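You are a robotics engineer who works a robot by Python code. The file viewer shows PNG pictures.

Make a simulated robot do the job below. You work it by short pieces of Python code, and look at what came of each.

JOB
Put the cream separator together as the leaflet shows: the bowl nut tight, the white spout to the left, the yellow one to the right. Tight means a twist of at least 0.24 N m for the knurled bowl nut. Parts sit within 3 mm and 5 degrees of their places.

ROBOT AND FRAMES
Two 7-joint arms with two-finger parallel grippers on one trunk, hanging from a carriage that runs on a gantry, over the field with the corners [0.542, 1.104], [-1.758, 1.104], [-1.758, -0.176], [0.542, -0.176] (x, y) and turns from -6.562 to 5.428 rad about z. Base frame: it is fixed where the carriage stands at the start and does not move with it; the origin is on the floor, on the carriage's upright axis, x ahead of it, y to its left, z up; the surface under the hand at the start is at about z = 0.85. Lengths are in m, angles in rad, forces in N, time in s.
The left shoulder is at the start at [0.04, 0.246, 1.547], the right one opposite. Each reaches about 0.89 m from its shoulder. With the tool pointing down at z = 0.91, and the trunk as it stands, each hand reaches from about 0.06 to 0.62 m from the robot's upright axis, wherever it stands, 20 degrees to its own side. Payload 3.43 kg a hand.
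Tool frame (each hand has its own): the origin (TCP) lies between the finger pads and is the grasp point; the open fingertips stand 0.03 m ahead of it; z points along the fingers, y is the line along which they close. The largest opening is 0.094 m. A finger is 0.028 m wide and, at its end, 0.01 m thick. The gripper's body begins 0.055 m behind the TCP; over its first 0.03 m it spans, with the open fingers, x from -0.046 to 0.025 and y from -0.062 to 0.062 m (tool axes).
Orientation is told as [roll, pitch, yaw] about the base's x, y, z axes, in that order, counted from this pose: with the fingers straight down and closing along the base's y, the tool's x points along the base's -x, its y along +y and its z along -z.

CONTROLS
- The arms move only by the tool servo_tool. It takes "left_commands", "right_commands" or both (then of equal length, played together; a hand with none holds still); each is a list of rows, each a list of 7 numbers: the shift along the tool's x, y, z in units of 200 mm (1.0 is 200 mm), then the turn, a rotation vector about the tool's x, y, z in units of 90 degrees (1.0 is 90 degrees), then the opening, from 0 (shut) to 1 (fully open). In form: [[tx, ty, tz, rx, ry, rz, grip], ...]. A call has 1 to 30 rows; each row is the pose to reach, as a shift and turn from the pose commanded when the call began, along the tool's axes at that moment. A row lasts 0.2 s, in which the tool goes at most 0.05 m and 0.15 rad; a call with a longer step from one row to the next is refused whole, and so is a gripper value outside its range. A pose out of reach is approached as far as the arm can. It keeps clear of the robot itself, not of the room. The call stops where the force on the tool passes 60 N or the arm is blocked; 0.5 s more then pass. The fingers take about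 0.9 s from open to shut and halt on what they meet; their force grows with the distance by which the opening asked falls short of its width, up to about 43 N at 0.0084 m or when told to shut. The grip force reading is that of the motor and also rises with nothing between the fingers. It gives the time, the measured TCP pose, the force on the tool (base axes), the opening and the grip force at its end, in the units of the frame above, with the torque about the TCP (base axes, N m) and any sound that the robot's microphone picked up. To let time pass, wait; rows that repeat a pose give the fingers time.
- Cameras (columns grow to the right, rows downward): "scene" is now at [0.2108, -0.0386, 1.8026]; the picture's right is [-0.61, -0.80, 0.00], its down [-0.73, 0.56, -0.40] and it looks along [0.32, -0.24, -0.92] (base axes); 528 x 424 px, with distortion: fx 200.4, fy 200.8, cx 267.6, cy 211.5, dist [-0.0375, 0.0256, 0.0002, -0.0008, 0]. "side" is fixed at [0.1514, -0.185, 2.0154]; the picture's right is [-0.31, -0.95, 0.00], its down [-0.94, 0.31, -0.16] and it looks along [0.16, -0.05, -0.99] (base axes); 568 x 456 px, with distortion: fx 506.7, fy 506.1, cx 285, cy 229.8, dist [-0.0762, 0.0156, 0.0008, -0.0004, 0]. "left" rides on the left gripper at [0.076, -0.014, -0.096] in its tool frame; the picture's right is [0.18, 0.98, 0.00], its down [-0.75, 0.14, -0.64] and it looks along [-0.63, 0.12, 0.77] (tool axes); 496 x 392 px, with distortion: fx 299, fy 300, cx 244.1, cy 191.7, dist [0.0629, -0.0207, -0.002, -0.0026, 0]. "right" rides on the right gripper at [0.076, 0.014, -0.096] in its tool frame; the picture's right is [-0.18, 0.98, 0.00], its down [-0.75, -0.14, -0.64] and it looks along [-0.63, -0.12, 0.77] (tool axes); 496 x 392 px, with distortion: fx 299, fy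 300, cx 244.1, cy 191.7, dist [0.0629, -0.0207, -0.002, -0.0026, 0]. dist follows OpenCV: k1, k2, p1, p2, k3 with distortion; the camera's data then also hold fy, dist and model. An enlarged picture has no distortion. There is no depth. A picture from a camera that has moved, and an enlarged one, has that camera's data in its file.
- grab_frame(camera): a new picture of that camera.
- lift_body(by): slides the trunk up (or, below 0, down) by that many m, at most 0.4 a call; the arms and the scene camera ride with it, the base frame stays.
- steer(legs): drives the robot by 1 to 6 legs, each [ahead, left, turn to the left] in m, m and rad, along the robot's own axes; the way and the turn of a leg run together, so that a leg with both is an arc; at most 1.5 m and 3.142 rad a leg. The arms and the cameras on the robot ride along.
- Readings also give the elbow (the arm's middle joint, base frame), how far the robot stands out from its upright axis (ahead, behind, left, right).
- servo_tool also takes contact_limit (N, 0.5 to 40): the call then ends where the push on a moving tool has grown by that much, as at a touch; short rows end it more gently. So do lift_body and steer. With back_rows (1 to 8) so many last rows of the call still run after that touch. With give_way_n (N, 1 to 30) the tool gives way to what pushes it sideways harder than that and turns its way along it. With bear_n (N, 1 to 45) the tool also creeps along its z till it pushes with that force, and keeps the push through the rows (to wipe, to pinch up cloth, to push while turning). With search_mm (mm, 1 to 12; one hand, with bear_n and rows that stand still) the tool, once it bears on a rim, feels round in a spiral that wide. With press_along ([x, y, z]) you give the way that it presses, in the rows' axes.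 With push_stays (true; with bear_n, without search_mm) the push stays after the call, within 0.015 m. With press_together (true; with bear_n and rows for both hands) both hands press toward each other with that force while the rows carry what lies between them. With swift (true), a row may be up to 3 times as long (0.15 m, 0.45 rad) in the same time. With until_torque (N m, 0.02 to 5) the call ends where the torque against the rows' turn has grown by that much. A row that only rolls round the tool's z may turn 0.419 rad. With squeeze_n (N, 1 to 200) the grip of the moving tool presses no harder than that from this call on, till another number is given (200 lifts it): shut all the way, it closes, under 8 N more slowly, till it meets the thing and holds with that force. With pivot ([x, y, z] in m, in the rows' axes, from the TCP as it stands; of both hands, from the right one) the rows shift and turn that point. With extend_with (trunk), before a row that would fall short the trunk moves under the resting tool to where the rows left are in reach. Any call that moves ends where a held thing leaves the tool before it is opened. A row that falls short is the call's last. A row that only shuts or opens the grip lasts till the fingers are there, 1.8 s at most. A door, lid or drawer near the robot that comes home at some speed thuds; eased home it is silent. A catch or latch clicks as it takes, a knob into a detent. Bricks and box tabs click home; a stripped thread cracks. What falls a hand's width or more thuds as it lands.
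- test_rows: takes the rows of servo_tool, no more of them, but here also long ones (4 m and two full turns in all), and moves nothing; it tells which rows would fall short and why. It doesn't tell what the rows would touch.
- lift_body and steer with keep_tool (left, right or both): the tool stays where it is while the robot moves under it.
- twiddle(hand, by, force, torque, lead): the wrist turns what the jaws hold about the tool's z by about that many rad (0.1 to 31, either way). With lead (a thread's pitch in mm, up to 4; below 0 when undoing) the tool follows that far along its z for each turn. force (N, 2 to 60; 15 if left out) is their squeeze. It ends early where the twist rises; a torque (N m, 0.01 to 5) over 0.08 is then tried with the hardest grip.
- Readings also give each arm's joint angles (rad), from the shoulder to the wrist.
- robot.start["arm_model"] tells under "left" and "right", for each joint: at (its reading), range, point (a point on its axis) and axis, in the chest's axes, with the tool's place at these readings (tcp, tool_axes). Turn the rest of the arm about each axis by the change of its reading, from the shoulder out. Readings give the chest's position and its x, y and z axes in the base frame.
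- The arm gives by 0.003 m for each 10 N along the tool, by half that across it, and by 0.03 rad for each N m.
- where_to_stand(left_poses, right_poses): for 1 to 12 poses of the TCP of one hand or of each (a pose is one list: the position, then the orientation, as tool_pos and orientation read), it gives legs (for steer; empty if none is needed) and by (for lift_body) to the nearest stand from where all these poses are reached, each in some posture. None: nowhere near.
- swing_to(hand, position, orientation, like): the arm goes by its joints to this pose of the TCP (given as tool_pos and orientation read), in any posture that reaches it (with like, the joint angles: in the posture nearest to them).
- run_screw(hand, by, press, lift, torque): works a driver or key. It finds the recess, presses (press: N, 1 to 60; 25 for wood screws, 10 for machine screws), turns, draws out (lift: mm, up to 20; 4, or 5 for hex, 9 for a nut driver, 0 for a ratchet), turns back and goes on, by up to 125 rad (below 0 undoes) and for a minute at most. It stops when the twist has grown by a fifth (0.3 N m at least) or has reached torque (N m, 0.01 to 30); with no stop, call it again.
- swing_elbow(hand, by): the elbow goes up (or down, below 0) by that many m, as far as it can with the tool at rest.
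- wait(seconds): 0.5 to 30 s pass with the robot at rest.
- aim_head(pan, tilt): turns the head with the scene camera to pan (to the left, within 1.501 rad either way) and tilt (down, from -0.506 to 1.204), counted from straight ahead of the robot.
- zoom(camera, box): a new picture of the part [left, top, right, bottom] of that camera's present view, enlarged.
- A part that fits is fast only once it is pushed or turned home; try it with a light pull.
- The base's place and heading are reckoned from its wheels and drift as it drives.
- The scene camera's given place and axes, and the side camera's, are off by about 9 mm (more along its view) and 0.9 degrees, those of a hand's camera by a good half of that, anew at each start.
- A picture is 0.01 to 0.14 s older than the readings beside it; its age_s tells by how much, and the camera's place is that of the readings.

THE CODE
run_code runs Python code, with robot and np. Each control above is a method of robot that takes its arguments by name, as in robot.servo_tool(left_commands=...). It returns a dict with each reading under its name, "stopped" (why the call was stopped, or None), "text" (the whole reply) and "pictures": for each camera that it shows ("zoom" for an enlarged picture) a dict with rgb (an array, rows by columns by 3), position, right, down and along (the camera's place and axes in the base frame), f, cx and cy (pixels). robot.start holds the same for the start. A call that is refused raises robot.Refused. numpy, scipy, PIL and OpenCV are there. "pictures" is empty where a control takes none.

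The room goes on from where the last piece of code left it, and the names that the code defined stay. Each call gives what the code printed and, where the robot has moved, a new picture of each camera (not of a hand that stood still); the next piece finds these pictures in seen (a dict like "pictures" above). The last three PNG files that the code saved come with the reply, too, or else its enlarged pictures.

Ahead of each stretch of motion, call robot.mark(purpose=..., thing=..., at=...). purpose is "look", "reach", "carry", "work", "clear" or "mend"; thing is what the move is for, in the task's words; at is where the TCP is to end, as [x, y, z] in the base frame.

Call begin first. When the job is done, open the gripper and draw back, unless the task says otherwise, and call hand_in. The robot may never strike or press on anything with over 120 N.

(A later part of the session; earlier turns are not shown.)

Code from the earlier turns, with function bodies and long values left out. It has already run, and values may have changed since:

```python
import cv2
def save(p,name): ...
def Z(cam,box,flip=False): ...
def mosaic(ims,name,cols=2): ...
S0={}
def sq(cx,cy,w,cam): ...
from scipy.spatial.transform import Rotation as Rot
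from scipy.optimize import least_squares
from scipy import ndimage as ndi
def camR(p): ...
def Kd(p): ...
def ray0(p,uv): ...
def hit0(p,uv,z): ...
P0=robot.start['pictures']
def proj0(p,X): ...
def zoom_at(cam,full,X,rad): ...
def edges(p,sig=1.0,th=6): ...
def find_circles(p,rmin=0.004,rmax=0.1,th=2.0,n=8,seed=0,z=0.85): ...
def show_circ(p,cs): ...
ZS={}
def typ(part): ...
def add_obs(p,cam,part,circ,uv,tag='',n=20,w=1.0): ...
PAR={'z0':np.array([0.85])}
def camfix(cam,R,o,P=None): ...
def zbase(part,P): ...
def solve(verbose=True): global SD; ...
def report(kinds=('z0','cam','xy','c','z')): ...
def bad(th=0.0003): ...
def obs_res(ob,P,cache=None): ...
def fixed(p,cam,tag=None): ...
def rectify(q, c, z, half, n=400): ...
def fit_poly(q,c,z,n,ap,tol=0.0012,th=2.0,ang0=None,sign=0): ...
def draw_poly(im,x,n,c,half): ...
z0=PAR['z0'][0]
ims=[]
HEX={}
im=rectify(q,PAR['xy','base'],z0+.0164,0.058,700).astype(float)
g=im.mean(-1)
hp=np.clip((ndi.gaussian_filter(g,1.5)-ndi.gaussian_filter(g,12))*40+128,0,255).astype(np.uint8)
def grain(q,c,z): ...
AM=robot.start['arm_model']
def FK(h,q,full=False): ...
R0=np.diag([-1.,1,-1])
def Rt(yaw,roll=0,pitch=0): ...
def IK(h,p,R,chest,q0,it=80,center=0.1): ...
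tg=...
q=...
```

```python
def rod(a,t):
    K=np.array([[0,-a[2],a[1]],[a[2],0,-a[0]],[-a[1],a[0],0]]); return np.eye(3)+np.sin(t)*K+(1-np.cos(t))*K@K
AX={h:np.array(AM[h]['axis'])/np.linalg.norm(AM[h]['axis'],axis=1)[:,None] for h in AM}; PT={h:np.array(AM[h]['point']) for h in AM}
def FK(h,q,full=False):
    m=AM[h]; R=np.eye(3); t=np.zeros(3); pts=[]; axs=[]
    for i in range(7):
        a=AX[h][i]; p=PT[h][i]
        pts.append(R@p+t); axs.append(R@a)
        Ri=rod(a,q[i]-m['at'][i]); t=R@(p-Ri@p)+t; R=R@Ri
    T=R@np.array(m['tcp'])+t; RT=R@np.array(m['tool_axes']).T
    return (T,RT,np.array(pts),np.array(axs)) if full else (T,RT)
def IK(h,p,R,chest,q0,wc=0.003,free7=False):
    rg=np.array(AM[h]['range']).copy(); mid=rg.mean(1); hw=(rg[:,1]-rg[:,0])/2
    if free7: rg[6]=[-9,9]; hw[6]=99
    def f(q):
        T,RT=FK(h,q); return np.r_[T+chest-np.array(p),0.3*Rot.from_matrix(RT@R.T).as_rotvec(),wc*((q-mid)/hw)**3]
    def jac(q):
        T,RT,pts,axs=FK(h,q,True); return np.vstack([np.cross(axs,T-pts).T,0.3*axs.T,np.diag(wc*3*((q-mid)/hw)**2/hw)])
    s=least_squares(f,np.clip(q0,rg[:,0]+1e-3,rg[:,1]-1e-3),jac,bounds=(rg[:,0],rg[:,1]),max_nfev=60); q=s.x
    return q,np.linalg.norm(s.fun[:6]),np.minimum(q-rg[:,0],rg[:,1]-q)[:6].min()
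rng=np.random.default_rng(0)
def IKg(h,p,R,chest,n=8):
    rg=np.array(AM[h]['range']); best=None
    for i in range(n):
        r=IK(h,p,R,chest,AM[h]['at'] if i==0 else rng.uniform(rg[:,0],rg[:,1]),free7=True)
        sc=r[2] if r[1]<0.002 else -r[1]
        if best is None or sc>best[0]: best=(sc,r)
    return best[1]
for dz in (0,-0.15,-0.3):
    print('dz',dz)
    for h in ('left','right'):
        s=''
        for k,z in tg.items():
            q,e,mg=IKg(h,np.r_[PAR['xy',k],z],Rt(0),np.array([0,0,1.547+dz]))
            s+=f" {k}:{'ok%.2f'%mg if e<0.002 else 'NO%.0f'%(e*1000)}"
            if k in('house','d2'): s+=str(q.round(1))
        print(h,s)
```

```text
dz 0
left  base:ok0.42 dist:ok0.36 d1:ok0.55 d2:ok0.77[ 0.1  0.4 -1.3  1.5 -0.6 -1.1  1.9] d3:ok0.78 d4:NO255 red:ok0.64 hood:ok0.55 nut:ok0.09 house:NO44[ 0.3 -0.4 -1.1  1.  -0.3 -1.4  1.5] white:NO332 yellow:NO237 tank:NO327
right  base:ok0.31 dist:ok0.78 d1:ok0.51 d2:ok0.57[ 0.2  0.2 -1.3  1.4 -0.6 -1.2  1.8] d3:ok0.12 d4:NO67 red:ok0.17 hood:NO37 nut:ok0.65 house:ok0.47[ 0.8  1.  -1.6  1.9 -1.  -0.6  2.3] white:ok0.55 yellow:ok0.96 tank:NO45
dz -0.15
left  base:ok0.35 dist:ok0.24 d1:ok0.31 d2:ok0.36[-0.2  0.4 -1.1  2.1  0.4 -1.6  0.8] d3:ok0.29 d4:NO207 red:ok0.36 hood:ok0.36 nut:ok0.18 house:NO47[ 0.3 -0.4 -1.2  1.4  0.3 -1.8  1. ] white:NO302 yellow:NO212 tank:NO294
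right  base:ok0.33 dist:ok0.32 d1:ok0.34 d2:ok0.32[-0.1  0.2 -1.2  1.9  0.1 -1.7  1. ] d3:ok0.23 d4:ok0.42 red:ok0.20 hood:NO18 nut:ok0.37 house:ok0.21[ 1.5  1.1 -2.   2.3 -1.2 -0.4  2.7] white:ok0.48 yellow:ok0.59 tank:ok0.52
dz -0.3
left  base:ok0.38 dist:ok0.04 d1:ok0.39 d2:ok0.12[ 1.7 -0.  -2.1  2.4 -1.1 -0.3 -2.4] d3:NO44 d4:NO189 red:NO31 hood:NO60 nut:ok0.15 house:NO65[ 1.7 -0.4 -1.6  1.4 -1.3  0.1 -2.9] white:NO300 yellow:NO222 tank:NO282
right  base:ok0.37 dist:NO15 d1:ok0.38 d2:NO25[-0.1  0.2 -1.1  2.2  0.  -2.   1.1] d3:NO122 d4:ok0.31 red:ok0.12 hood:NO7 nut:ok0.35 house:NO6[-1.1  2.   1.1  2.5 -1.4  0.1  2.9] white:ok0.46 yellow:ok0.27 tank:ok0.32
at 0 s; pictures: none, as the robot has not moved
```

```python
def tgt(k,z): return np.r_[PAR['xy',k],z]
TL=[('base',.935),('dist',.91),('d1',.88),('d2',.88),('d3',.88),('red',.91),('hood',.94),('nut',.88),('house',1.0),('house',1.12)]
TR=[('d4',.88),('white',.89),('yellow',.89),('tank',.93),('house',1.0),('house',1.16)]
qn={'left':[0.3,0.3,-1.0,1.5,-0.3,-1.4,1.3],'right':[0.3,0.3,-1.0,1.5,-0.3,-1.4,1.3]}
for st in [(0,-0.12,0,-0.1),(0,-0.17,0,-0.05),(0,-0.17,0,-0.1),(0,-0.17,-0.15,-0.1),(-0.03,-0.15,-0.2,-0.1),(0,-0.1,-0.3,-0.1),(0,0,-0.4,-0.1),(0.02,-0.17,0,-0.15)]:
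    Rz=Rot.from_euler('z',st[2]).as_matrix(); print(st)
    for h,T in (('left',TL),('right',TR)):
        s=''
        for k,z in T:
            p=Rz.T@(tgt(k,z)-[st[0],st[1],0])
            q,e,mg=IK(h,p,Rz.T@Rt(0),np.array([0,0,1.547+st[3]]),qn[h],free7=True)
            s+=f" {k}:{'%.2f'%mg if e<0.002 else 'NO%.0f'%(e*1000)}"
            if k in('house',): s+=str(q.round(1))
        print('  ',h,s)
P=lambda k,z:[float(v) for v in tgt(k,z)]+[0,0,0]
r=robot.where_to_stand(left_poses=[P(*t) for t in TL],right_poses=[P(*t) for t in TR]); print(r['text'])
```

```text
(0, -0.12, 0, -0.1)
   left  base:0.31 dist:0.39 d1:0.46 d2:0.36 d3:0.43 red:0.38 hood:0.29 nut:0.38 house:0.18[ 0.2 -0.2 -1.1  1.5  0.3 -1.8  0.8] house:NO31[ 0.2 -0.3 -1.   1.7  0.  -2.   1. ]
   right  d4:NO9 white:0.37 yellow:0.52 tank:0.60 house:0.14[-0.2  0.3 -0.5  2.2  0.5 -1.9  0.1] house:NO72[-0.3  0.1 -0.3  2.5  0.  -2.   0.3]
(0, -0.17, 0, -0.05)
   left  base:0.42 dist:0.56 d1:0.62 d2:0.62 d3:0.63 red:0.41 hood:0.45 nut:0.51 house:0.28[ 0.1 -0.1 -1.   1.6  0.3 -1.7  0.8] house:NO9[ 0.1 -0.2 -0.9  1.8  0.  -2.   1. ]
   right  d4:NO37 white:0.59 yellow:0.64 tank:0.51 house:0.27[-0.2  0.3 -0.6  2.   0.5 -1.7  0.2] house:NO42[-0.3  0.1 -0.5  2.4  0.  -2.   0.5]
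(0, -0.17, 0, -0.1)
   left  base:0.30 dist:0.41 d1:0.47 d2:0.46 d3:0.46 red:0.37 hood:0.29 nut:0.43 house:0.14[ 0.2 -0.1 -1.1  1.7  0.3 -1.9  0.8] house:NO42[ 0.1 -0.2 -0.9  1.9  0.  -2.   1. ]
   right  d4:NO12 white:0.38 yellow:0.48 tank:0.63 house:0.13[-0.2  0.3 -0.6  2.2  0.4 -1.9  0.3] house:NO74[-0.3  0.1 -0.5  2.5  0.  -2.   0.5]
(0, -0.17, -0.15, -0.1)
   left  base:0.29 dist:0.44 d1:0.45 d2:0.41 d3:0.43 red:0.52 hood:0.42 nut:0.45 house:0.13[ 0.1 -0.  -1.   1.8  0.3 -1.9  0.8] house:NO47[ 0.1 -0.1 -0.9  2.   0.  -2.   1. ]
   right  d4:NO40 white:0.45 yellow:0.52 tank:0.46 house:0.11[-0.1  0.2 -0.7  2.1  0.3 -1.9  0.3] house:NO77[-0.2  0.1 -0.6  2.4  0.  -2.   0.4]
(-0.03, -0.15, -0.2, -0.1)
   left  base:0.30 dist:0.42 d1:0.37 d2:0.44 d3:0.43 red:0.44 hood:0.33 nut:0.44 house:0.14[ 0.2 -0.1 -0.9  1.7  0.4 -1.9  0.8] house:NO43[ 0.1 -0.1 -0.8  1.9  0.  -2.   1. ]
   right  d4:NO71 white:0.52 yellow:0.39 tank:NO23 house:0.11[-0.   0.1 -0.7  2.   0.3 -1.9  0.2] house:NO78[-0.1  0.  -0.5  2.3  0.  -2.   0.3]
(0, -0.1, -0.3, -0.1)
   left  base:0.29 dist:0.41 d1:0.41 d2:0.41 d3:0.36 red:0.49 hood:0.45 nut:0.45 house:0.15[ 0.2 -0.1 -1.   1.7  0.3 -1.9  0.9] house:NO41[ 0.2 -0.2 -0.8  1.9  0.  -2.   1.1]
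   right  d4:NO66 white:0.56 yellow:0.38 tank:NO27 house:0.11[-0.1  0.2 -0.6  2.   0.3 -1.9  0. ] house:NO78[-0.1  0.1 -0.5  2.3  0.  -2.   0.2]
(0, 0, -0.4, -0.1)
   left  base:0.29 dist:0.37 d1:0.48 d2:0.49 d3:0.33 red:0.44 hood:0.37 nut:0.38 house:0.11[ 0.3 -0.3 -0.9  1.4  0.3 -1.8  1. ] house:NO17[ 0.3 -0.4 -0.8  1.6  0.  -2.   1.3]
   right  d4:NO91 white:0.57 yellow:0.39 tank:NO71 house:0.11[-0.   0.1 -0.4  2.   0.4 -1.9 -0.3] house:NO78[-0.1  0.  -0.3  2.3  0.  -2.  -0.1]
(0.02, -0.17, 0, -0.15)
   left  base:0.16 dist:0.29 d1:0.33 d2:0.28 d3:0.28 red:0.23 hood:0.15 nut:0.31 house:0.00[ 0.2 -0.1 -1.1  1.8  0.3 -2.   0.8] house:NO77[ 0.1 -0.2 -1.   2.   0.  -2.   1. ]
   right  d4:0.44 white:0.38 yellow:0.29 tank:0.34 house:0.00[-0.3  0.2 -0.5  2.3  0.1 -2.   0.5] house:NO110[-0.2  0.1 -0.5  2.5  0.  -2.   0.5]
legs: None
by: None
at 0 s; pictures: scene, side
```

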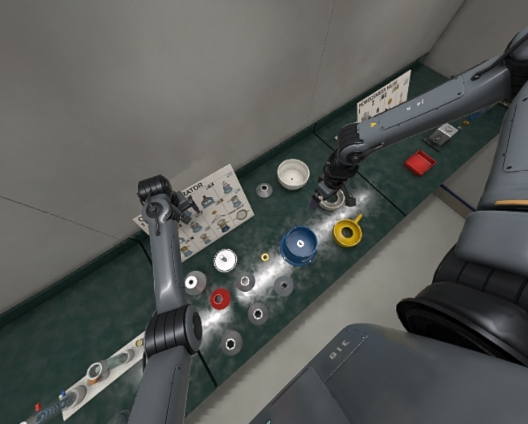

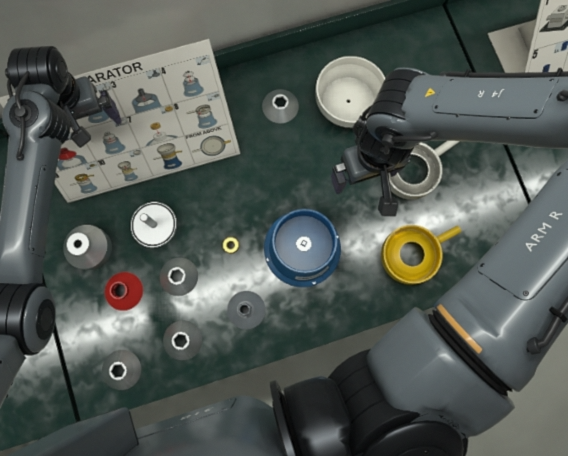

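```python
TL=[('base',.935),('dist',.91),('d1',.88),('d2',.88),('d3',.88),('red',.91),('hood',.94),('nut',.88),('house',1.0),('house',1.13)]
TR=[('d4',.88),('white',.89),('yellow',.89),('tank',.93),('house',1.0),('house',1.15)]
qr2=[0.8,1.,-1.6,1.9,-1.,-0.6,2.3]
for st in [(0,-0.17,0,0),(0,-0.17,-0.15,0),(0.06,-0.17,-0.1,0),(0.1,-0.17,0,0),(0.0,-0.17,-0.1,0.05),(0.0,0,-0.45,0),(0.1,0,-0.45,0),(0.1,-0.05,-0.3,0),(0.15,-0.05,-0.3,0),(0.12,-0.1,-0.2,0)]:
    Rz=Rot.from_euler('z',st[2]).as_matrix(); print(st)
    for h,T,q0 in (('left',TL,qn['left']),('right',TR,qn['left']),('right',TR,qr2)):
        s=''
        for k,z in T:
            p=Rz.T@(tgt(k,z)-[st[0],st[1],0])
            q,e,mg=IK(h,p,Rz.T@Rt(0),np.array([0,0,1.547+st[3]]),q0,free7=True)
            s+=f" {k}:{'%.2f'%mg if e<0.002 else 'NO%.0f'%(e*1000)}"
            if k in('house',): s+=str(q.round(1))
        print('  ',h,s)
```

```text
(0, -0.17, 0, 0)
   left  base:0.57 dist:0.75 d1:0.63 d2:0.80 d3:0.81 red:0.57 hood:0.62 nut:0.57 house:0.28[ 0.1 -0.1 -0.9  1.4 -0.1 -1.6  1. ] house:0.06[ 0.2 -0.1 -1.1  1.7  0.3 -1.9  0.8]
   right  d4:NO64 white:0.64 yellow:0.82 tank:NO8 house:0.41[-0.2  0.2 -0.6  1.9  0.5 -1.6  0.1] house:NO3[-0.2  0.1 -0.5  2.3  0.  -2.   0.5]
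   right  d4:NO73 white:0.63 yellow:0.82 tank:NO17 house:0.37[ 1.   0.5 -1.9  1.8 -1.1 -0.6  2.8] house:0.28[ 1.6  0.4 -2.1  2.2 -1.1 -0.3  3.3]
(0, -0.17, -0.15, 0)
   left  base:0.57 dist:0.74 d1:0.63 d2:0.75 d3:0.78 red:0.68 hood:0.59 nut:0.66 house:0.36[ 0.  -0.  -0.9  1.5  0.1 -1.6  1. ] house:0.04[ 0.2 -0.  -1.   1.8  0.3 -2.   0.9]
   right  d4:NO91 white:0.66 yellow:0.74 tank:NO35 house:0.40[-0.1  0.1 -0.7  1.8  0.4 -1.6  0.1] house:NO5[-0.1  0.1 -0.6  2.2  0.  -2.   0.4]
   right  d4:NO91 white:0.56 yellow:0.75 tank:NO45 house:0.36[ 1.1  0.3 -1.9  1.7 -1.1 -0.5  2.8] house:0.37[ 1.6  0.3 -2.1  2.1 -1.1 -0.2  3.2]
(0.06, -0.17, -0.1, 0)
   left  base:0.56 dist:0.77 d1:0.71 d2:0.71 d3:0.75 red:0.75 hood:0.37 nut:0.70 house:0.40[ 0.   0.  -1.   1.6  0.1 -1.6  1.1] house:0.04[ 0.1 -0.  -1.1  1.9  0.2 -2.   1. ]
   right  d4:NO40 white:0.61 yellow:0.77 tank:0.51 house:0.44[-0.3  0.3 -0.8  2.   0.5 -1.6  0.2] house:0.00[-0.2  0.3 -0.8  2.3  0.3 -2.   0.5]
   right  d4:NO40 white:0.63 yellow:0.77 tank:0.19 house:0.35[ 1.   0.4 -2.   1.9 -1.1 -0.7  2.9] house:0.20[ 1.6  0.3 -2.1  2.3 -1.1 -0.3  3.4]
(0.1, -0.17, 0, 0)
   left  base:0.57 dist:0.76 d1:0.75 d2:0.70 d3:0.74 red:0.74 hood:0.51 nut:0.69 house:0.40[-0.   0.  -1.2  1.6  0.  -1.6  1.2] house:0.04[ 0.1 -0.  -1.2  1.9  0.2 -2.   1.1]
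   right  d4:0.36 white:0.65 yellow:0.70 tank:0.65 house:0.44[-0.4  0.4 -0.7  2.1  0.3 -1.5  0.5] house:0.04[-0.2  0.6 -1.   2.5  0.5 -1.9  0.6]
   right  d4:NO7 white:0.75 yellow:0.70 tank:0.49 house:0.34[ 0.9  0.5 -2.   2.  -1.1 -0.8  3. ] house:0.06[ 1.6  0.2 -2.2  2.5 -1.1 -0.5  3.7]
(0.0, -0.17, -0.1, 0.05)
   left  base:0.64 dist:0.82 d1:0.79 d2:0.96 d3:0.99 red:0.70 hood:0.65 nut:0.60 house:0.34[ 0.2 -0.1 -0.9  1.3 -0.7 -1.4  1.7] house:0.19[ 0.1 -0.  -1.   1.7  0.3 -1.8  0.8]
   right  d4:NO111 white:0.72 yellow:0.89 tank:NO53 house:0.56[-0.1  0.2 -0.5  1.7 -0.7 -1.4  1.1] house:0.12[-0.1  0.2 -0.7  2.1  0.3 -1.9  0.3]
   right  d4:NO111 white:0.67 yellow:0.89 tank:NO61 house:0.40[ 0.8  0.4 -1.7  1.6 -1.1 -0.7  2.5] house:0.36[ 1.5  0.3 -2.1  2.  -1.1 -0.3  3.1]
(0.0, 0, -0.45, 0)
   left  base:0.56 dist:0.58 d1:0.66 d2:0.82 d3:0.69 red:0.67 hood:0.40 nut:0.53 house:0.15[ 0.4 -0.3 -0.7  1.  -0.8 -1.4  2. ] house:0.13[ 0.3 -0.2 -0.9  1.5  0.4 -1.9  1. ]
   right  d4:NO148 white:NO35 yellow:0.64 tank:NO124 house:0.39[-0.   0.  -0.4  1.7  0.4 -1.6 -0.5] house:NO5[-0.   0.  -0.3  2.   0.  -2.  -0.1]
   right  d4:NO148 white:NO41 yellow:0.60 tank:NO124 house:0.39[ 1.1  0.5 -1.8  1.6 -1.1 -0.4  2.2] house:0.36[ 1.6  0.5 -2.1  2.  -1.1 -0.1  2.6]
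(0.1, 0, -0.45, 0)
   left  base:0.61 dist:0.55 d1:0.82 d2:0.81 d3:0.72 red:0.64 hood:0.66 nut:0.55 house:0.15[ 0.2 -0.3 -1.   1.2 -0.3 -1.5  1.8] house:0.11[ 0.2 -0.3 -1.1  1.6  0.3 -1.9  1.3]
   right  d4:NO76 white:0.53 yellow:0.58 tank:NO55 house:0.42[-0.3  0.2 -0.4  1.9  0.6 -1.6 -0.6] house:0.00[-0.3  0.1 -0.3  2.3  0.1 -2.  -0.2]
   right  d4:NO76 white:0.33 yellow:0.71 tank:NO65 house:0.39[ 1.   0.7 -1.8  1.9 -1.1 -0.6  2.2] house:0.24[ 1.6  0.7 -2.1  2.3 -1.1 -0.3  2.7]
(0.1, -0.05, -0.3, 0)
   left  base:0.60 dist:0.64 d1:0.82 d2:0.76 d3:0.70 red:0.66 hood:0.60 nut:0.58 house:0.21[ 0.1 -0.2 -1.1  1.3 -0.2 -1.6  1.5] house:0.08[ 0.2 -0.2 -1.2  1.7  0.3 -1.9  1.2]
   right  d4:NO45 white:0.69 yellow:0.83 tank:NO14 house:0.46[-0.4  0.2 -0.5  2.   0.6 -1.5 -0.4] house:0.02[-0.3  0.4 -0.6  2.4  0.5 -2.  -0.1]
   right  d4:NO45 white:0.59 yellow:0.85 tank:NO23 house:0.38[ 0.9  0.7 -1.8  2.  -1.1 -0.7  2.4] house:0.13[ 1.6  0.6 -2.1  2.4 -1.1 -0.4  3. ]
(0.15, -0.05, -0.3, 0)
   left  base:0.66 dist:0.63 d1:0.83 d2:0.80 d3:0.74 red:0.61 hood:0.65 nut:0.60 house:0.22[ 0.1 -0.2 -1.2  1.4 -0.1 -1.6  1.6] house:0.08[ 0.1 -0.2 -1.3  1.7  0.2 -1.9  1.4]
   right  d4:NO11 white:0.65 yellow:0.89 tank:0.53 house:0.39[ 0.8  0.8 -1.7  2.1 -1.1 -0.8  2.4] house:0.00[-0.2  0.7 -0.9  2.5  0.9 -1.9 -0. ]
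   right  d4:NO22 white:0.63 yellow:0.89 tank:0.30 house:0.39[ 0.8  0.8 -1.7  2.1 -1.1 -0.8  2.4] house:0.01[ 1.5  0.6 -2.2  2.5 -1.2 -0.5  3.1]
(0.12, -0.1, -0.2, 0)
   left  base:0.40 dist:0.71 d1:0.83 d2:0.72 d3:0.71 red:0.65 hood:0.62 nut:0.66 house:0.31[ 0.  -0.1 -1.2  1.5 -0.  -1.6  1.4] house:0.06[ 0.1 -0.1 -1.2  1.8  0.2 -2.   1.3]
   right  d4:NO13 white:0.62 yellow:0.81 tank:0.59 house:0.36[ 0.9  0.6 -1.9  2.  -1.1 -0.8  2.6] house:0.03[-0.2  0.6 -0.9  2.5  0.6 -1.9  0.2]
   right  d4:NO13 white:0.66 yellow:0.81 tank:0.40 house:0.36[ 0.9  0.6 -1.9  2.  -1.1 -0.8  2.6] house:0.04[ 1.6  0.4 -2.2  2.5 -1.1 -0.5  3.3]
at 0 s; pictures: none, as the robot has not moved
```

```python
qs=fixed(ZS['side','house'],'side')
a=rectify(qs,PAR['xy','house'],z0+.0105,0.1,600)
b=rectify(fixed(ZS['scene','house'],'scene'),PAR['xy','house'],z0+.0105,0.1,600)
for im in (a,b):
    cv2.line(im,(300,0),(300,600),(0,255,0),1); cv2.line(im,(0,300),(600,300),(0,255,0),1)
mosaic([a,b],'a.png')
S0['side_yel']=Z('side',sq(425,248,110,'side')); S0['scene_yel']=Z('scene',sq(350,228,55,'scene'))
mosaic([rectify(fixed(S0['side_yel'],'side'),PAR['xy','yellow']+[0,-.04],z0+.016,0.11,550),rectify(fixed(S0['scene_yel'],'scene'),PAR['xy','yellow']+[0,-.04],z0+.016,0.11,550),rectify(fixed(S0['right_spout'],'right'),PAR['xy','white']+[0,-.04],z0+.016,0.11,550)],'b.png',3)
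def tri(l):
    A=np.zeros((3,3)); B=np.zeros(3)
    for q,uv in l:
        r=(ray0(q,uv)@camR(q).T)[0]; r/=np.linalg.norm(r); M=np.eye(3)-np.outer(r,r); A+=M; B+=M@np.array(q['position'])
    return np.linalg.solve(A,B)
fs=fixed(P0['side'],'side'); fc=fixed(P0['scene'],'scene')
print('leaflet top right',tri([(fs,(209,40)),(fc,(231,164))]),'bottom right',tri([(fs,(240,153)),(fc,(254,215))]), 'bottom left',hit0(fs,(68,202),z0))
print('table front',hit0(fs,[(140,408),(360,334)],z0))
```

```text
leaflet top right [ 0.70241498 -0.22323537  1.12017953] bottom right [ 0.56232218 -0.21797547  0.83951592] bottom left [[0.57696328 0.20915436 0.84310512]]
table front [[ 0.06825499  0.17394426  0.84310512]
 [ 0.0668174  -0.34600043  0.84310512]]
at 0 s; pictures: a.png, b.png
```

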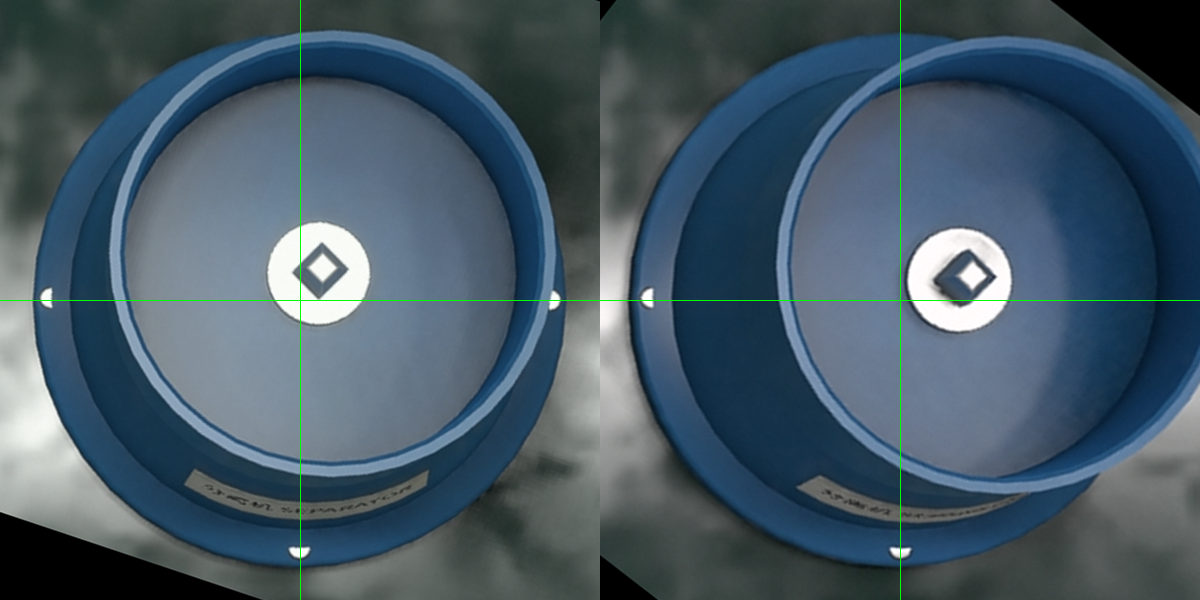

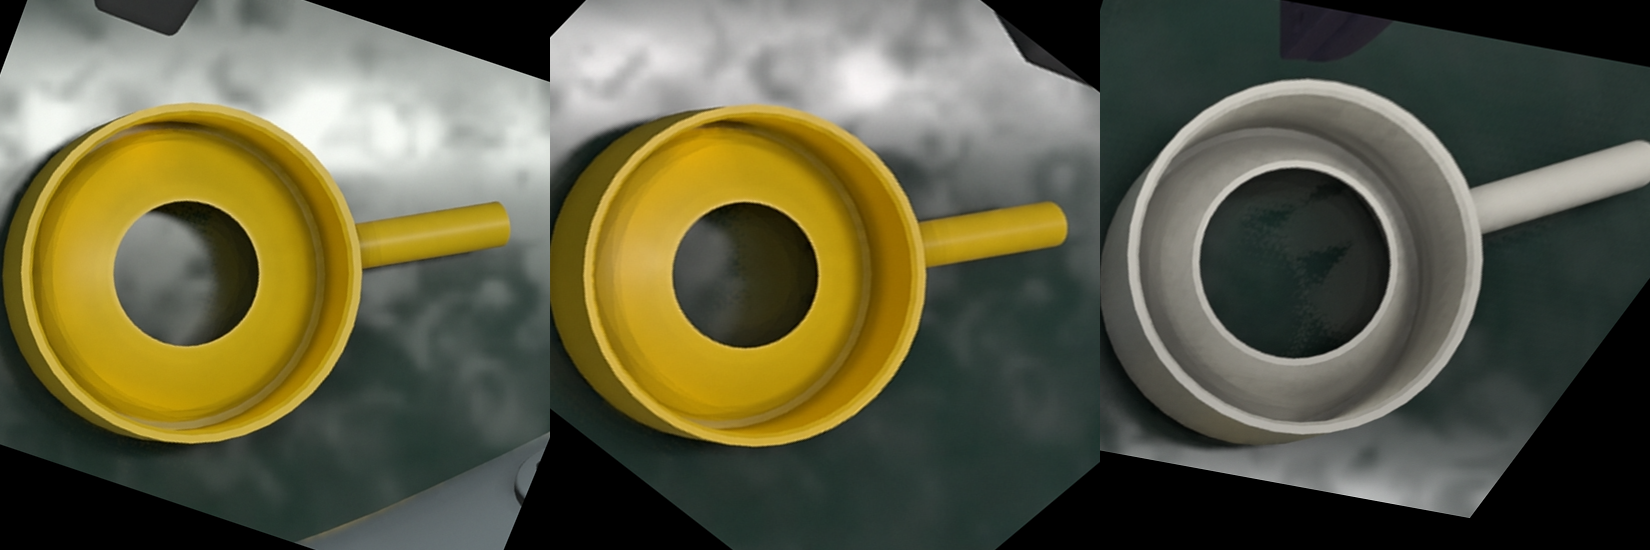

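```python
ST={}; LOG=[]
def upd(r,show=None):
    for k,v in r.items():
        if k not in('pictures','text'): ST[k]=v
    LOG.append({k:v for k,v in r.items() if k!='pictures'})
    if show:
        h=show; print('t',r.get('clock'),'stop:',r.get('stopped'),'| pos',r.get(h+'_tool_pos'),'ori',r.get(h+'_orientation'),'F',r.get(h+'_force'),'M',r.get(h+'_moment'),'gap',r.get(h+'_finger_gap'),'gf',r.get(h+'_grasp_force'),'q',np.round(r.get(h+'_joint angles'),2),'chest',r.get('chest position'))
    return r
upd(robot.start)
robot.mark(purpose='reach',thing='bowl base',at=[0.455,0.026,0.93])
r=upd(robot.steer(legs=[[0.09,-0.17,0]],keep_tool='left')); print(r['text'])
```

```text
clock: 2.2
left_tool_pos: [0.6133, 0.0455, 1.123]
left_orientation: [-0.001, -0.002, -0.001]
left_force: [-0.1, 0.2, 0.1]
left_moment: [-0.05, -0.03, 0.01]
left_finger_gap: 0.0942
left_grasp_force: 0.0
left_joint angles: [0.48, -0.103, -0.218, 1.307, 0.047, -1.796, 0.194]
left_elbow: [0.2631, 0.1286, 1.2631]
right_tool_pos: [0.3879, -0.4828, 1.1449]
right_orientation: [0.0, 0.002, 0.0]
right_force: [-0.5, -1.1, 0.3]
right_moment: [0.02, 0.03, 0.03]
right_finger_gap: 0.0941
right_grasp_force: 0.0
right_joint angles: [-0.96, 2.122, 0.225, 2.063, -0.719, -0.061, 2.372]
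right_elbow: [0.2504, -0.6086, 1.6283]
trunk travel left (down, up): [-0.7, 0.081]
robot x, y, heading: [0.041, -0.077, -0.002]
stands out: [0.618, 0.094, 0.309, 0.615]
chest position: [0.0401, -0.0773, 1.5468]
chest axes: [[1.0, -0.0001, 0.0002], [0.0001, 1.0, -0.0003], [-0.0002, 0.0003, 1.0]]
head pan, tilt: [-0.651, 1.162]
cut short: leg 1
at 2 s; pictures: scene, right, side
```

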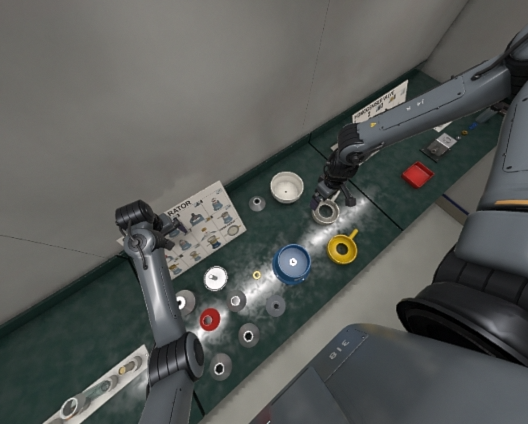

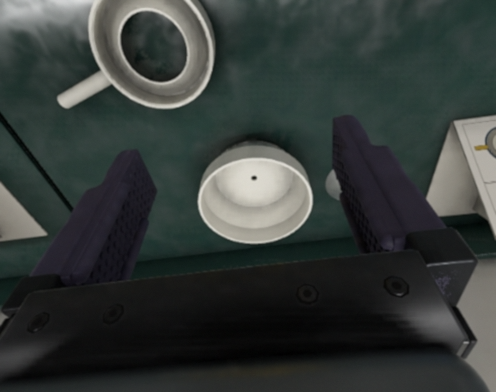

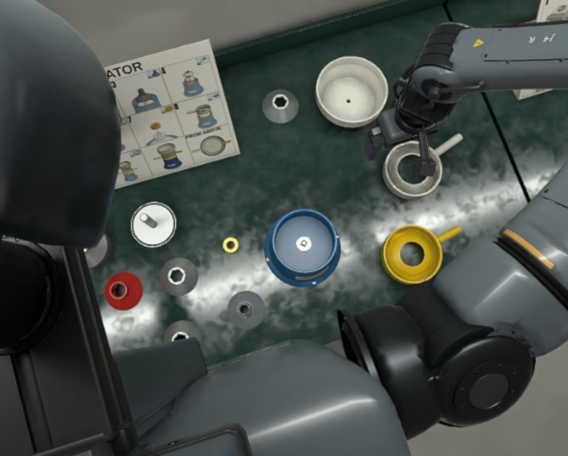

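```python
print({k:v for k,v in r.items() if k not in('pictures','text') and 'left' not in k and 'right' not in k})
for st in [(0.041,-0.077,0,0),(0.041,-0.077,-0.2,0),(0.1,-0.077,-0.2,0),(0.13,-0.077,-0.2,0),(0.13,-0.077,-0.3,0.0)]:
    Rz=Rot.from_euler('z',st[2]).as_matrix(); print(st)
    for h,T,q0 in (('left',TL,qn['left']),('right',TR,qr2)):
        s=''
        for k,z in T:
            p=Rz.T@(tgt(k,z)-[st[0],st[1],0])
            q,e,mg=IK(h,p,Rz.T@Rt(0),np.array([0,0,1.547+st[3]]),q0,free7=True)
            s+=f" {k}:{'%.2f'%mg if e<0.002 else 'NO%.0f'%(e*1000)}"
            if k in('house',): s+=str(q.round(1))
        print('  ',h,s)
for kw in (dict(left_poses=[P(*t) for t in TL]),dict(right_poses=[P(*t) for t in TR]),dict(left_poses=[P('house',1.0),P('house',1.12)],right_poses=[P('d4',0.88)]),dict(left_poses=[[0.3,-0.36,1.0,0,0,0]])):
    print(robot.where_to_stand(**kw)['text'].replace('\n',' '))
```

```text
{'stopped': None, 'clock': 2.2, 'robot x, y, heading': [0.041, -0.077, -0.002], 'stands out': [0.618, 0.094, 0.309, 0.615], 'chest position': [0.0401, -0.0773, 1.5468], 'chest axes': [[1.0, -0.0001, 0.0002], [0.0001, 1.0, -0.0003], [-0.0002, 0.0003, 1.0]], 'head pan, tilt': [-0.651, 1.162], 'cut short': 'leg 1'}
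(0.041, -0.077, 0, 0)
   left  base:0.52 dist:0.60 d1:0.70 d2:0.81 d3:0.72 red:0.50 hood:0.55 nut:0.40 house:0.10[ 0.2 -0.3 -1.1  1.2 -0.3 -1.5  1.4] house:0.10[ 0.2 -0.3 -1.2  1.5  0.3 -1.9  1. ]
   right  d4:NO41 white:0.69 yellow:0.87 tank:NO3 house:0.41[ 0.8  0.8 -1.7  2.  -1.1 -0.7  2.6] house:0.10[ 1.5  0.8 -2.1  2.4 -1.2 -0.4  3.1]
(0.041, -0.077, -0.2, 0)
   left  base:0.55 dist:0.68 d1:0.69 d2:0.76 d3:0.69 red:0.68 hood:0.51 nut:0.55 house:0.20[ 0.1 -0.2 -1.   1.3 -0.2 -1.6  1.4] house:0.09[ 0.2 -0.2 -1.1  1.6  0.3 -1.9  1. ]
   right  d4:NO68 white:0.59 yellow:0.82 tank:NO39 house:0.38[ 1.   0.6 -1.8  1.9 -1.1 -0.6  2.5] house:0.23[ 1.6  0.6 -2.1  2.3 -1.1 -0.3  3. ]
(0.1, -0.077, -0.2, 0)
   left  base:0.59 dist:0.69 d1:0.80 d2:0.74 d3:0.69 red:0.68 hood:0.47 nut:0.59 house:0.24[ 0.1 -0.2 -1.1  1.4 -0.1 -1.6  1.4] house:0.07[ 0.2 -0.2 -1.2  1.7  0.2 -1.9  1.2]
   right  d4:NO27 white:0.64 yellow:0.86 tank:0.01 house:0.38[ 0.9  0.7 -1.8  2.  -1.1 -0.8  2.5] house:0.07[ 1.6  0.6 -2.2  2.4 -1.1 -0.5  3.1]
(0.13, -0.077, -0.2, 0)
   left  base:0.63 dist:0.69 d1:0.85 d2:0.75 d3:0.71 red:0.64 hood:0.61 nut:0.61 house:0.25[ 0.1 -0.2 -1.2  1.4 -0.1 -1.6  1.5] house:0.07[ 0.1 -0.2 -1.3  1.7  0.2 -1.9  1.3]
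   right  d4:NO17 white:0.67 yellow:0.83 tank:0.41 house:0.38[ 0.8  0.8 -1.8  2.1 -1.1 -0.8  2.5] house:0.00[ 1.6  0.5 -2.2  2.5 -1.2 -0.5  3.2]
(0.13, -0.077, -0.3, 0.0)
   left  base:0.64 dist:0.69 d1:0.81 d2:0.75 d3:0.73 red:0.62 hood:0.69 nut:0.66 house:0.29[ 0.1 -0.1 -1.1  1.5 -0.1 -1.6  1.5] house:0.06[ 0.1 -0.1 -1.2  1.8  0.2 -1.9  1.3]
   right  d4:NO35 white:0.62 yellow:0.86 tank:0.06 house:0.36[ 0.9  0.7 -1.9  2.  -1.1 -0.8  2.5] house:0.06[ 1.6  0.5 -2.2  2.5 -1.1 -0.5  3.2]
legs: [[0.075, -0.075, 0.0]] by: 0.0
legs: [[0.15, 0.3, 0.0]] by: -0.4
legs: [[0.15, -0.075, 0.0], [0.0, 0.0, 0.524]] by: 0.0
legs: [[-0.0001, -0.0956, 0.0]] by: -0.2
at 2 s; pictures: scene, side
```

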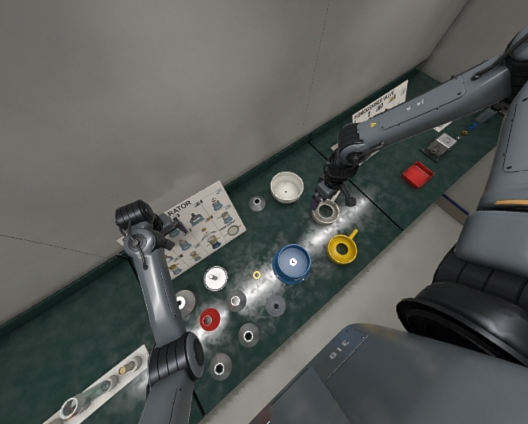

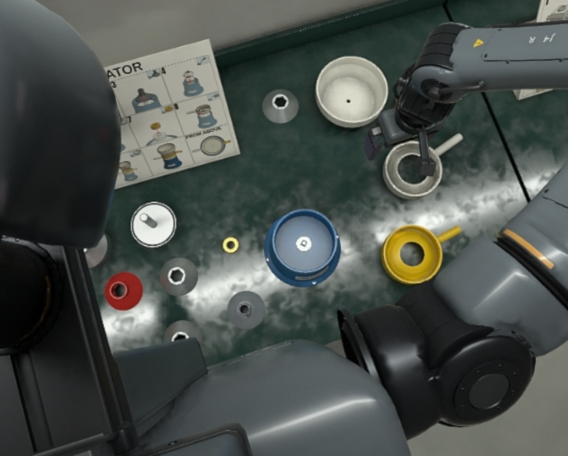

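```python
def pose(h): 
    return np.array(ST[h+'_tool_pos'],float), Rot.from_euler('xyz',ST[h+'_orientation']).as_matrix()@R0
GR={'left':1.0,'right':1.0}
def to_rows(h,poses,base=None):
    p0,Rb=base or pose(h)
    return [[float(v) for v in np.r_[Rb.T@(p-p0)/0.2,Rot.from_matrix(Rb.T@R).as_rotvec()/(np.pi/2),np.clip(g,0,1)]] for p,R,g in poses]
def plan(h,wps,v=0.042,w=0.13,blend=0.04,ease=2.0,nmin=2,base=None):
    # wps: list of (pos, yaw, grip); level tool; rounded corners
    p0,Rb=base or pose(h); e0=Rot.from_matrix(Rb@R0.T).as_euler('xyz')
    W=[np.r_[p0,e0,GR[h]]]
    for p,y,g in wps:
        e=np.array([0,0,y],float) if np.isscalar(y) else np.array(y,float)
        W.append(np.r_[p,e,W[-1][6] if g is None else g])
    W=np.array(W); W[0,5]+=2*np.pi*np.round((YAW[h]-W[0,5])/(2*np.pi))
    pts=[W[0]]
    for i in range(1,len(W)-1):
        la=np.linalg.norm(W[i,:3]-W[i-1,:3]); lb=np.linalg.norm(W[i+1,:3]-W[i,:3]); b=blend[i-1] if not np.isscalar(blend) else blend
        A=W[i]+(W[i-1]-W[i])*min(0.5,b/max(la,1e-6)); B=W[i]+(W[i+1]-W[i])*min(0.5,b/max(lb,1e-6))
        for t in np.linspace(0,1,12): pts.append((1-t)**2*A+2*t*(1-t)*W[i]+t*t*B)
    pts.append(W[-1]); pts=np.array(pts); d=np.diff(pts,axis=0)
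    s=np.r_[0,np.cumsum(np.maximum.reduce([np.linalg.norm(d[:,:3],axis=1)/v,np.linalg.norm(d[:,3:6],axis=1)/w,abs(d[:,6])/0.3])+1e-9)]
    n=max(nmin,int(np.ceil(s[-1]+ease))); vel=np.minimum(1,np.minimum(np.arange(1,n+1),np.arange(n,0,-1))/(ease+1))
    while vel.sum()<s[-1]:
        n+=1; vel=np.minimum(1,np.minimum(np.arange(1,n+1),np.arange(n,0,-1))/(ease+1))
    u=np.cumsum(vel)/vel.sum()*s[-1]
    X=np.c_[[np.interp(u,s,pts[:,k]) for k in range(7)]].T
    return [(x[:3],Rt(x[5],x[3],x[4]),x[6]) for x in X]
YAW={'left':0.,'right':0.}
def run(h,poses,test=True,quiet=False,**kw):
    rows=to_rows(h,poses); assert len(rows)<=30,len(rows)
    if test:
        t=robot.test_rows(**{h+'_commands':rows})
        if test=='only': print(len(rows),t['text']); return t
        if not reach_ok(t): print('NOT RUN:',t['text']); raise RuntimeError('unreachable')
    r=upd(robot.servo_tool(**{h+'_commands':rows},**kw),None if quiet else h); GR[h]=rows[-1][6]
    yy=np.unwrap([YAW[h]]+[Rot.from_matrix(R@R0.T).as_euler('xyz')[2] for p,R,g in poses])[-1]
    y=ST[h+'_orientation'][2]; YAW[h]=y+2*np.pi*np.round((yy-y)/(2*np.pi))
    ex={k:v for k,v in r.items() if k not in robot.start and k!='pictures'}
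    if ex: print('   extra:',ex)
    return r
z0=PAR['z0'][0]
ps=plan('left',[((0.445,0.026,1.03),0,0.55)])
t=run('left',ps,test='only'); print({k:v for k,v in t.items() if k!='pictures'})
```

```text
7 every row is in reach
{'stopped': None, 'text': 'every row is in reach', 'every row is in reach': ''}
at 2 s; pictures: scene, side
```

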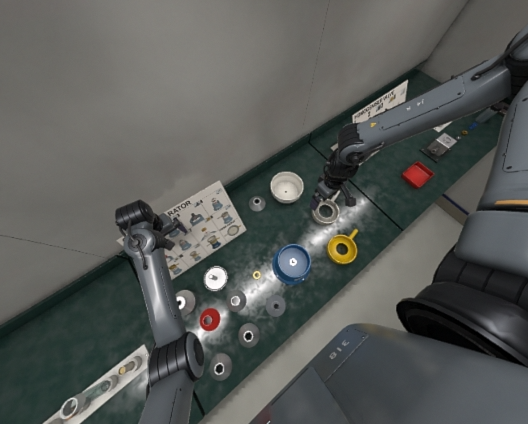

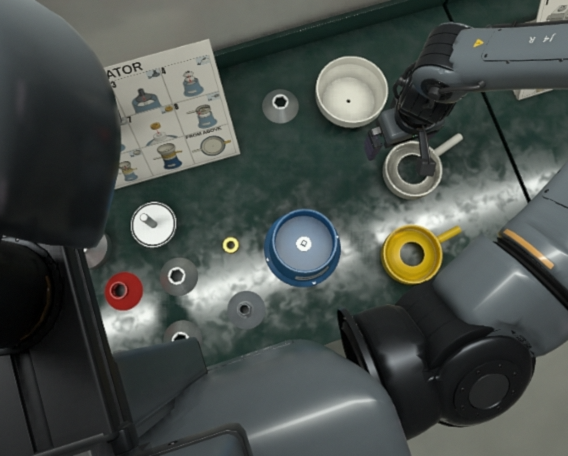

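```python
def reach_ok(t): return 'every row is in reach' in t['text']
def zoom_pts(cam,full,X,pad=6,minw=None):
    uv=proj0(fixed(full,cam),X); H,W=full['rgb'].shape[:2]
    lo=np.maximum(uv.min(0)-pad,0); hi=np.minimum(uv.max(0)+pad,[W,H])
    w=min(W,max(hi[0]-lo[0],(hi[1]-lo[1])*W/H,W/6)); c=(lo+hi)/2; hh=w*H/W
    l=np.clip(c[0]-w/2,0,W-w); t=np.clip(c[1]-hh/2,0,H-hh)
    return Z(cam,[float(l),float(t),float(min(W,l+w)),float(min(H,t+hh))])
def ring(c,z,r,n=48):
    a=np.linspace(0,2*np.pi,n,endpoint=False); return np.c_[c[0]+r*np.cos(a),c[1]+r*np.sin(a),np.full(n,z)]
def grab(cam): return robot.grab_frame(camera=cam)['pictures'][cam]
def detect(q,c0,zb,circs,search=0.006,th=2.0,dzs=(0,)):
    # circs: list of (h,r); returns per circle edge pixels
    uv,nn,mag=edges(q,1.0,th); best=None
    for dz in dzs:
        D=[]
        for h,r in circs:
            X=hit0(q,uv,zb+dz+h)[:,:2]; T=hit0(q,uv+np.c_[-nn[:,1],nn[:,0]],zb+dz+h)[:,:2]-X
            L=np.linalg.norm(T,axis=1); T/=L[:,None]; N=np.c_[T[:,1],-T[:,0]]
            m=abs(np.linalg.norm(X-c0,axis=1)-r)<search*1.5+0.002
            D.append((X[m],N[m],mag[m],uv[m],np.median(L[m]) if m.any() else 3e-4))
        g=0.0003; nb=int(2*search/g)+1; acc=np.zeros((nb,nb))
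        for (X,N,mg,u,px),(h,r) in zip(D,circs):
            for sg in (1,-1):
                for da in (-0.04,-0.02,0,0.02,0.04):
                    Nn=N@np.array([[np.cos(da),np.sin(da)],[-np.sin(da),np.cos(da)]])
                    C=X+sg*r*Nn-c0
                    acc+=np.histogram2d(C[:,0],C[:,1],nb,[[-search,search]]*2,weights=np.minimum(mg,12))[0]
        acc=ndi.gaussian_filter(acc,1.2); i,j=np.unravel_index(acc.argmax(),acc.shape)
        if best is None or acc.max()>best[0]: best=(acc.max(),c0+(np.array([i,j])+.5)*2*search/nb-search,D,dz)
    _,c1,D,dz=best; out=[]
    for (X,N,mg,u,px),(h,r) in zip(D,circs):
        c=c1.copy(); rr_=r; ok=True
        for tol in (max(0.0008,2*px),max(0.0005,1.5*px),max(0.0003,1.1*px)):
            dd=X-c; rr=np.linalg.norm(dd,axis=1); m=(abs(rr-rr_)<tol)&(abs((dd*N).sum(1))/rr>0.95)
            if m.sum()<15: ok=False; break
            w=np.sqrt(np.minimum(mg[m],20)/20)
            x=least_squares(lambda x:np.r_[(np.linalg.norm(X[m]-x[:2],axis=1)-x[2])*w,(x[2]-r)*2,(x[:2]-c1)*1],np.r_[c,rr_],x_scale=1e-3,loss='soft_l1',f_scale=px/2).x; c=x[:2]; rr_=x[2]
        if ok:
            cov=len(set((np.arctan2(dd[m,1],dd[m,0])/6.2832*60+60).astype(int)%60))/60
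            out.append(dict(c=c,r=rr_,uv=u[m],cov=cov,n=int(m.sum())))
        else: out.append(dict(c=c,r=0,uv=np.zeros((0,2)),cov=0,n=0))
    return out
PEND=[]
def measure(cam,part,names,tag,search=0.007,full=None,dzs=(0,)):
    full=full or grab(cam); c0=PAR['xy',part]; zb=zbase(part,PAR); circs=[PAR['c',typ(part),n] for n in names]
    p=zoom_pts(cam,full,np.vstack([ring(c0,zb+h,r+search) for h,r in circs])); q=fixed(p,cam,tag)
    cs=detect(q,c0,zb,circs,search,dzs=dzs)
    for n,c,(h,r) in zip(names,cs,circs):
        print(f"  {cam} {part} {n}: d={((c['c']-c0)*1000).round(2)} dr={(c['r']-r)*1000:.2f} cov={c['cov']:.2f} n={c['n']}")
        if c['cov']>0.25: PEND.append((p,cam,part,n,c['uv'],tag))
    return show_circ(p,cs)
def commit(skip=()):
    for p,cam,part,n,uv,tag in PEND:
        if (cam,part,n) in skip or (cam,part) in skip: continue
        add_obs(p,cam,part,n,uv,tag)
    PEND.clear()
ims=[measure('right','white',['out','in','hole','holeo'],'r1'),measure('right','tank',['out','in'],'r1'),measure('side','white',['out','in','hole','holeo'],'r1'),measure('side','tank',['out','in'],'r1')]
mosaic(ims,'a.png')
S0['side_white']=Z('side',sq(424,165,110,'side'))
r=run('left',ps)
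```

```text
right white out: d=[1.04 3.17] dr=-0.03 cov=0.77 n=1000
  right white in: d=[0.99 3.11] dr=-0.04 cov=0.78 n=981
  right white hole: d=[0.98 3.15] dr=-0.01 cov=1.00 n=763
  right white holeo: d=[0.99 3.16] dr=-0.01 cov=1.00 n=817
  right tank out: d=[0.36 3.44] dr=-0.14 cov=1.00 n=1241
  right tank in: d=[0.38 3.43] dr=-0.16 cov=1.00 n=1164
  side white out: d=[-0.06  0.08] dr=0.01 cov=0.92 n=997
  side white in: d=[-0.08  0.05] dr=0.03 cov=0.93 n=950
  side white hole: d=[-0.03  0.05] dr=0.05 cov=0.78 n=472
  side white holeo: d=[-0.07  0.07] dr=0.02 cov=0.78 n=499
  side tank out: d=[-0.09 -0.05] dr=-0.02 cov=1.00 n=1260
  side tank in: d=[-0.06 -0.07] dr=-0.00 cov=1.00 n=1218
t 4.5 stop: None | pos [0.4444, 0.0266, 1.0315] ori [0.001, 0.004, -0.002] F [0.1, -0.1, -0.3] M [0.0, -0.01, 0.0] gap 0.0573 gf 0.0 q [ 0.    0.01 -0.4   1.7   0.09 -1.7   0.31] chest [0.0398, -0.0768, 1.5468]
   extra: {"left joints allow a turn about the tool's z of": [3.142, -3.665]}
at 5 s; pictures: scene, left, side, a.png
```

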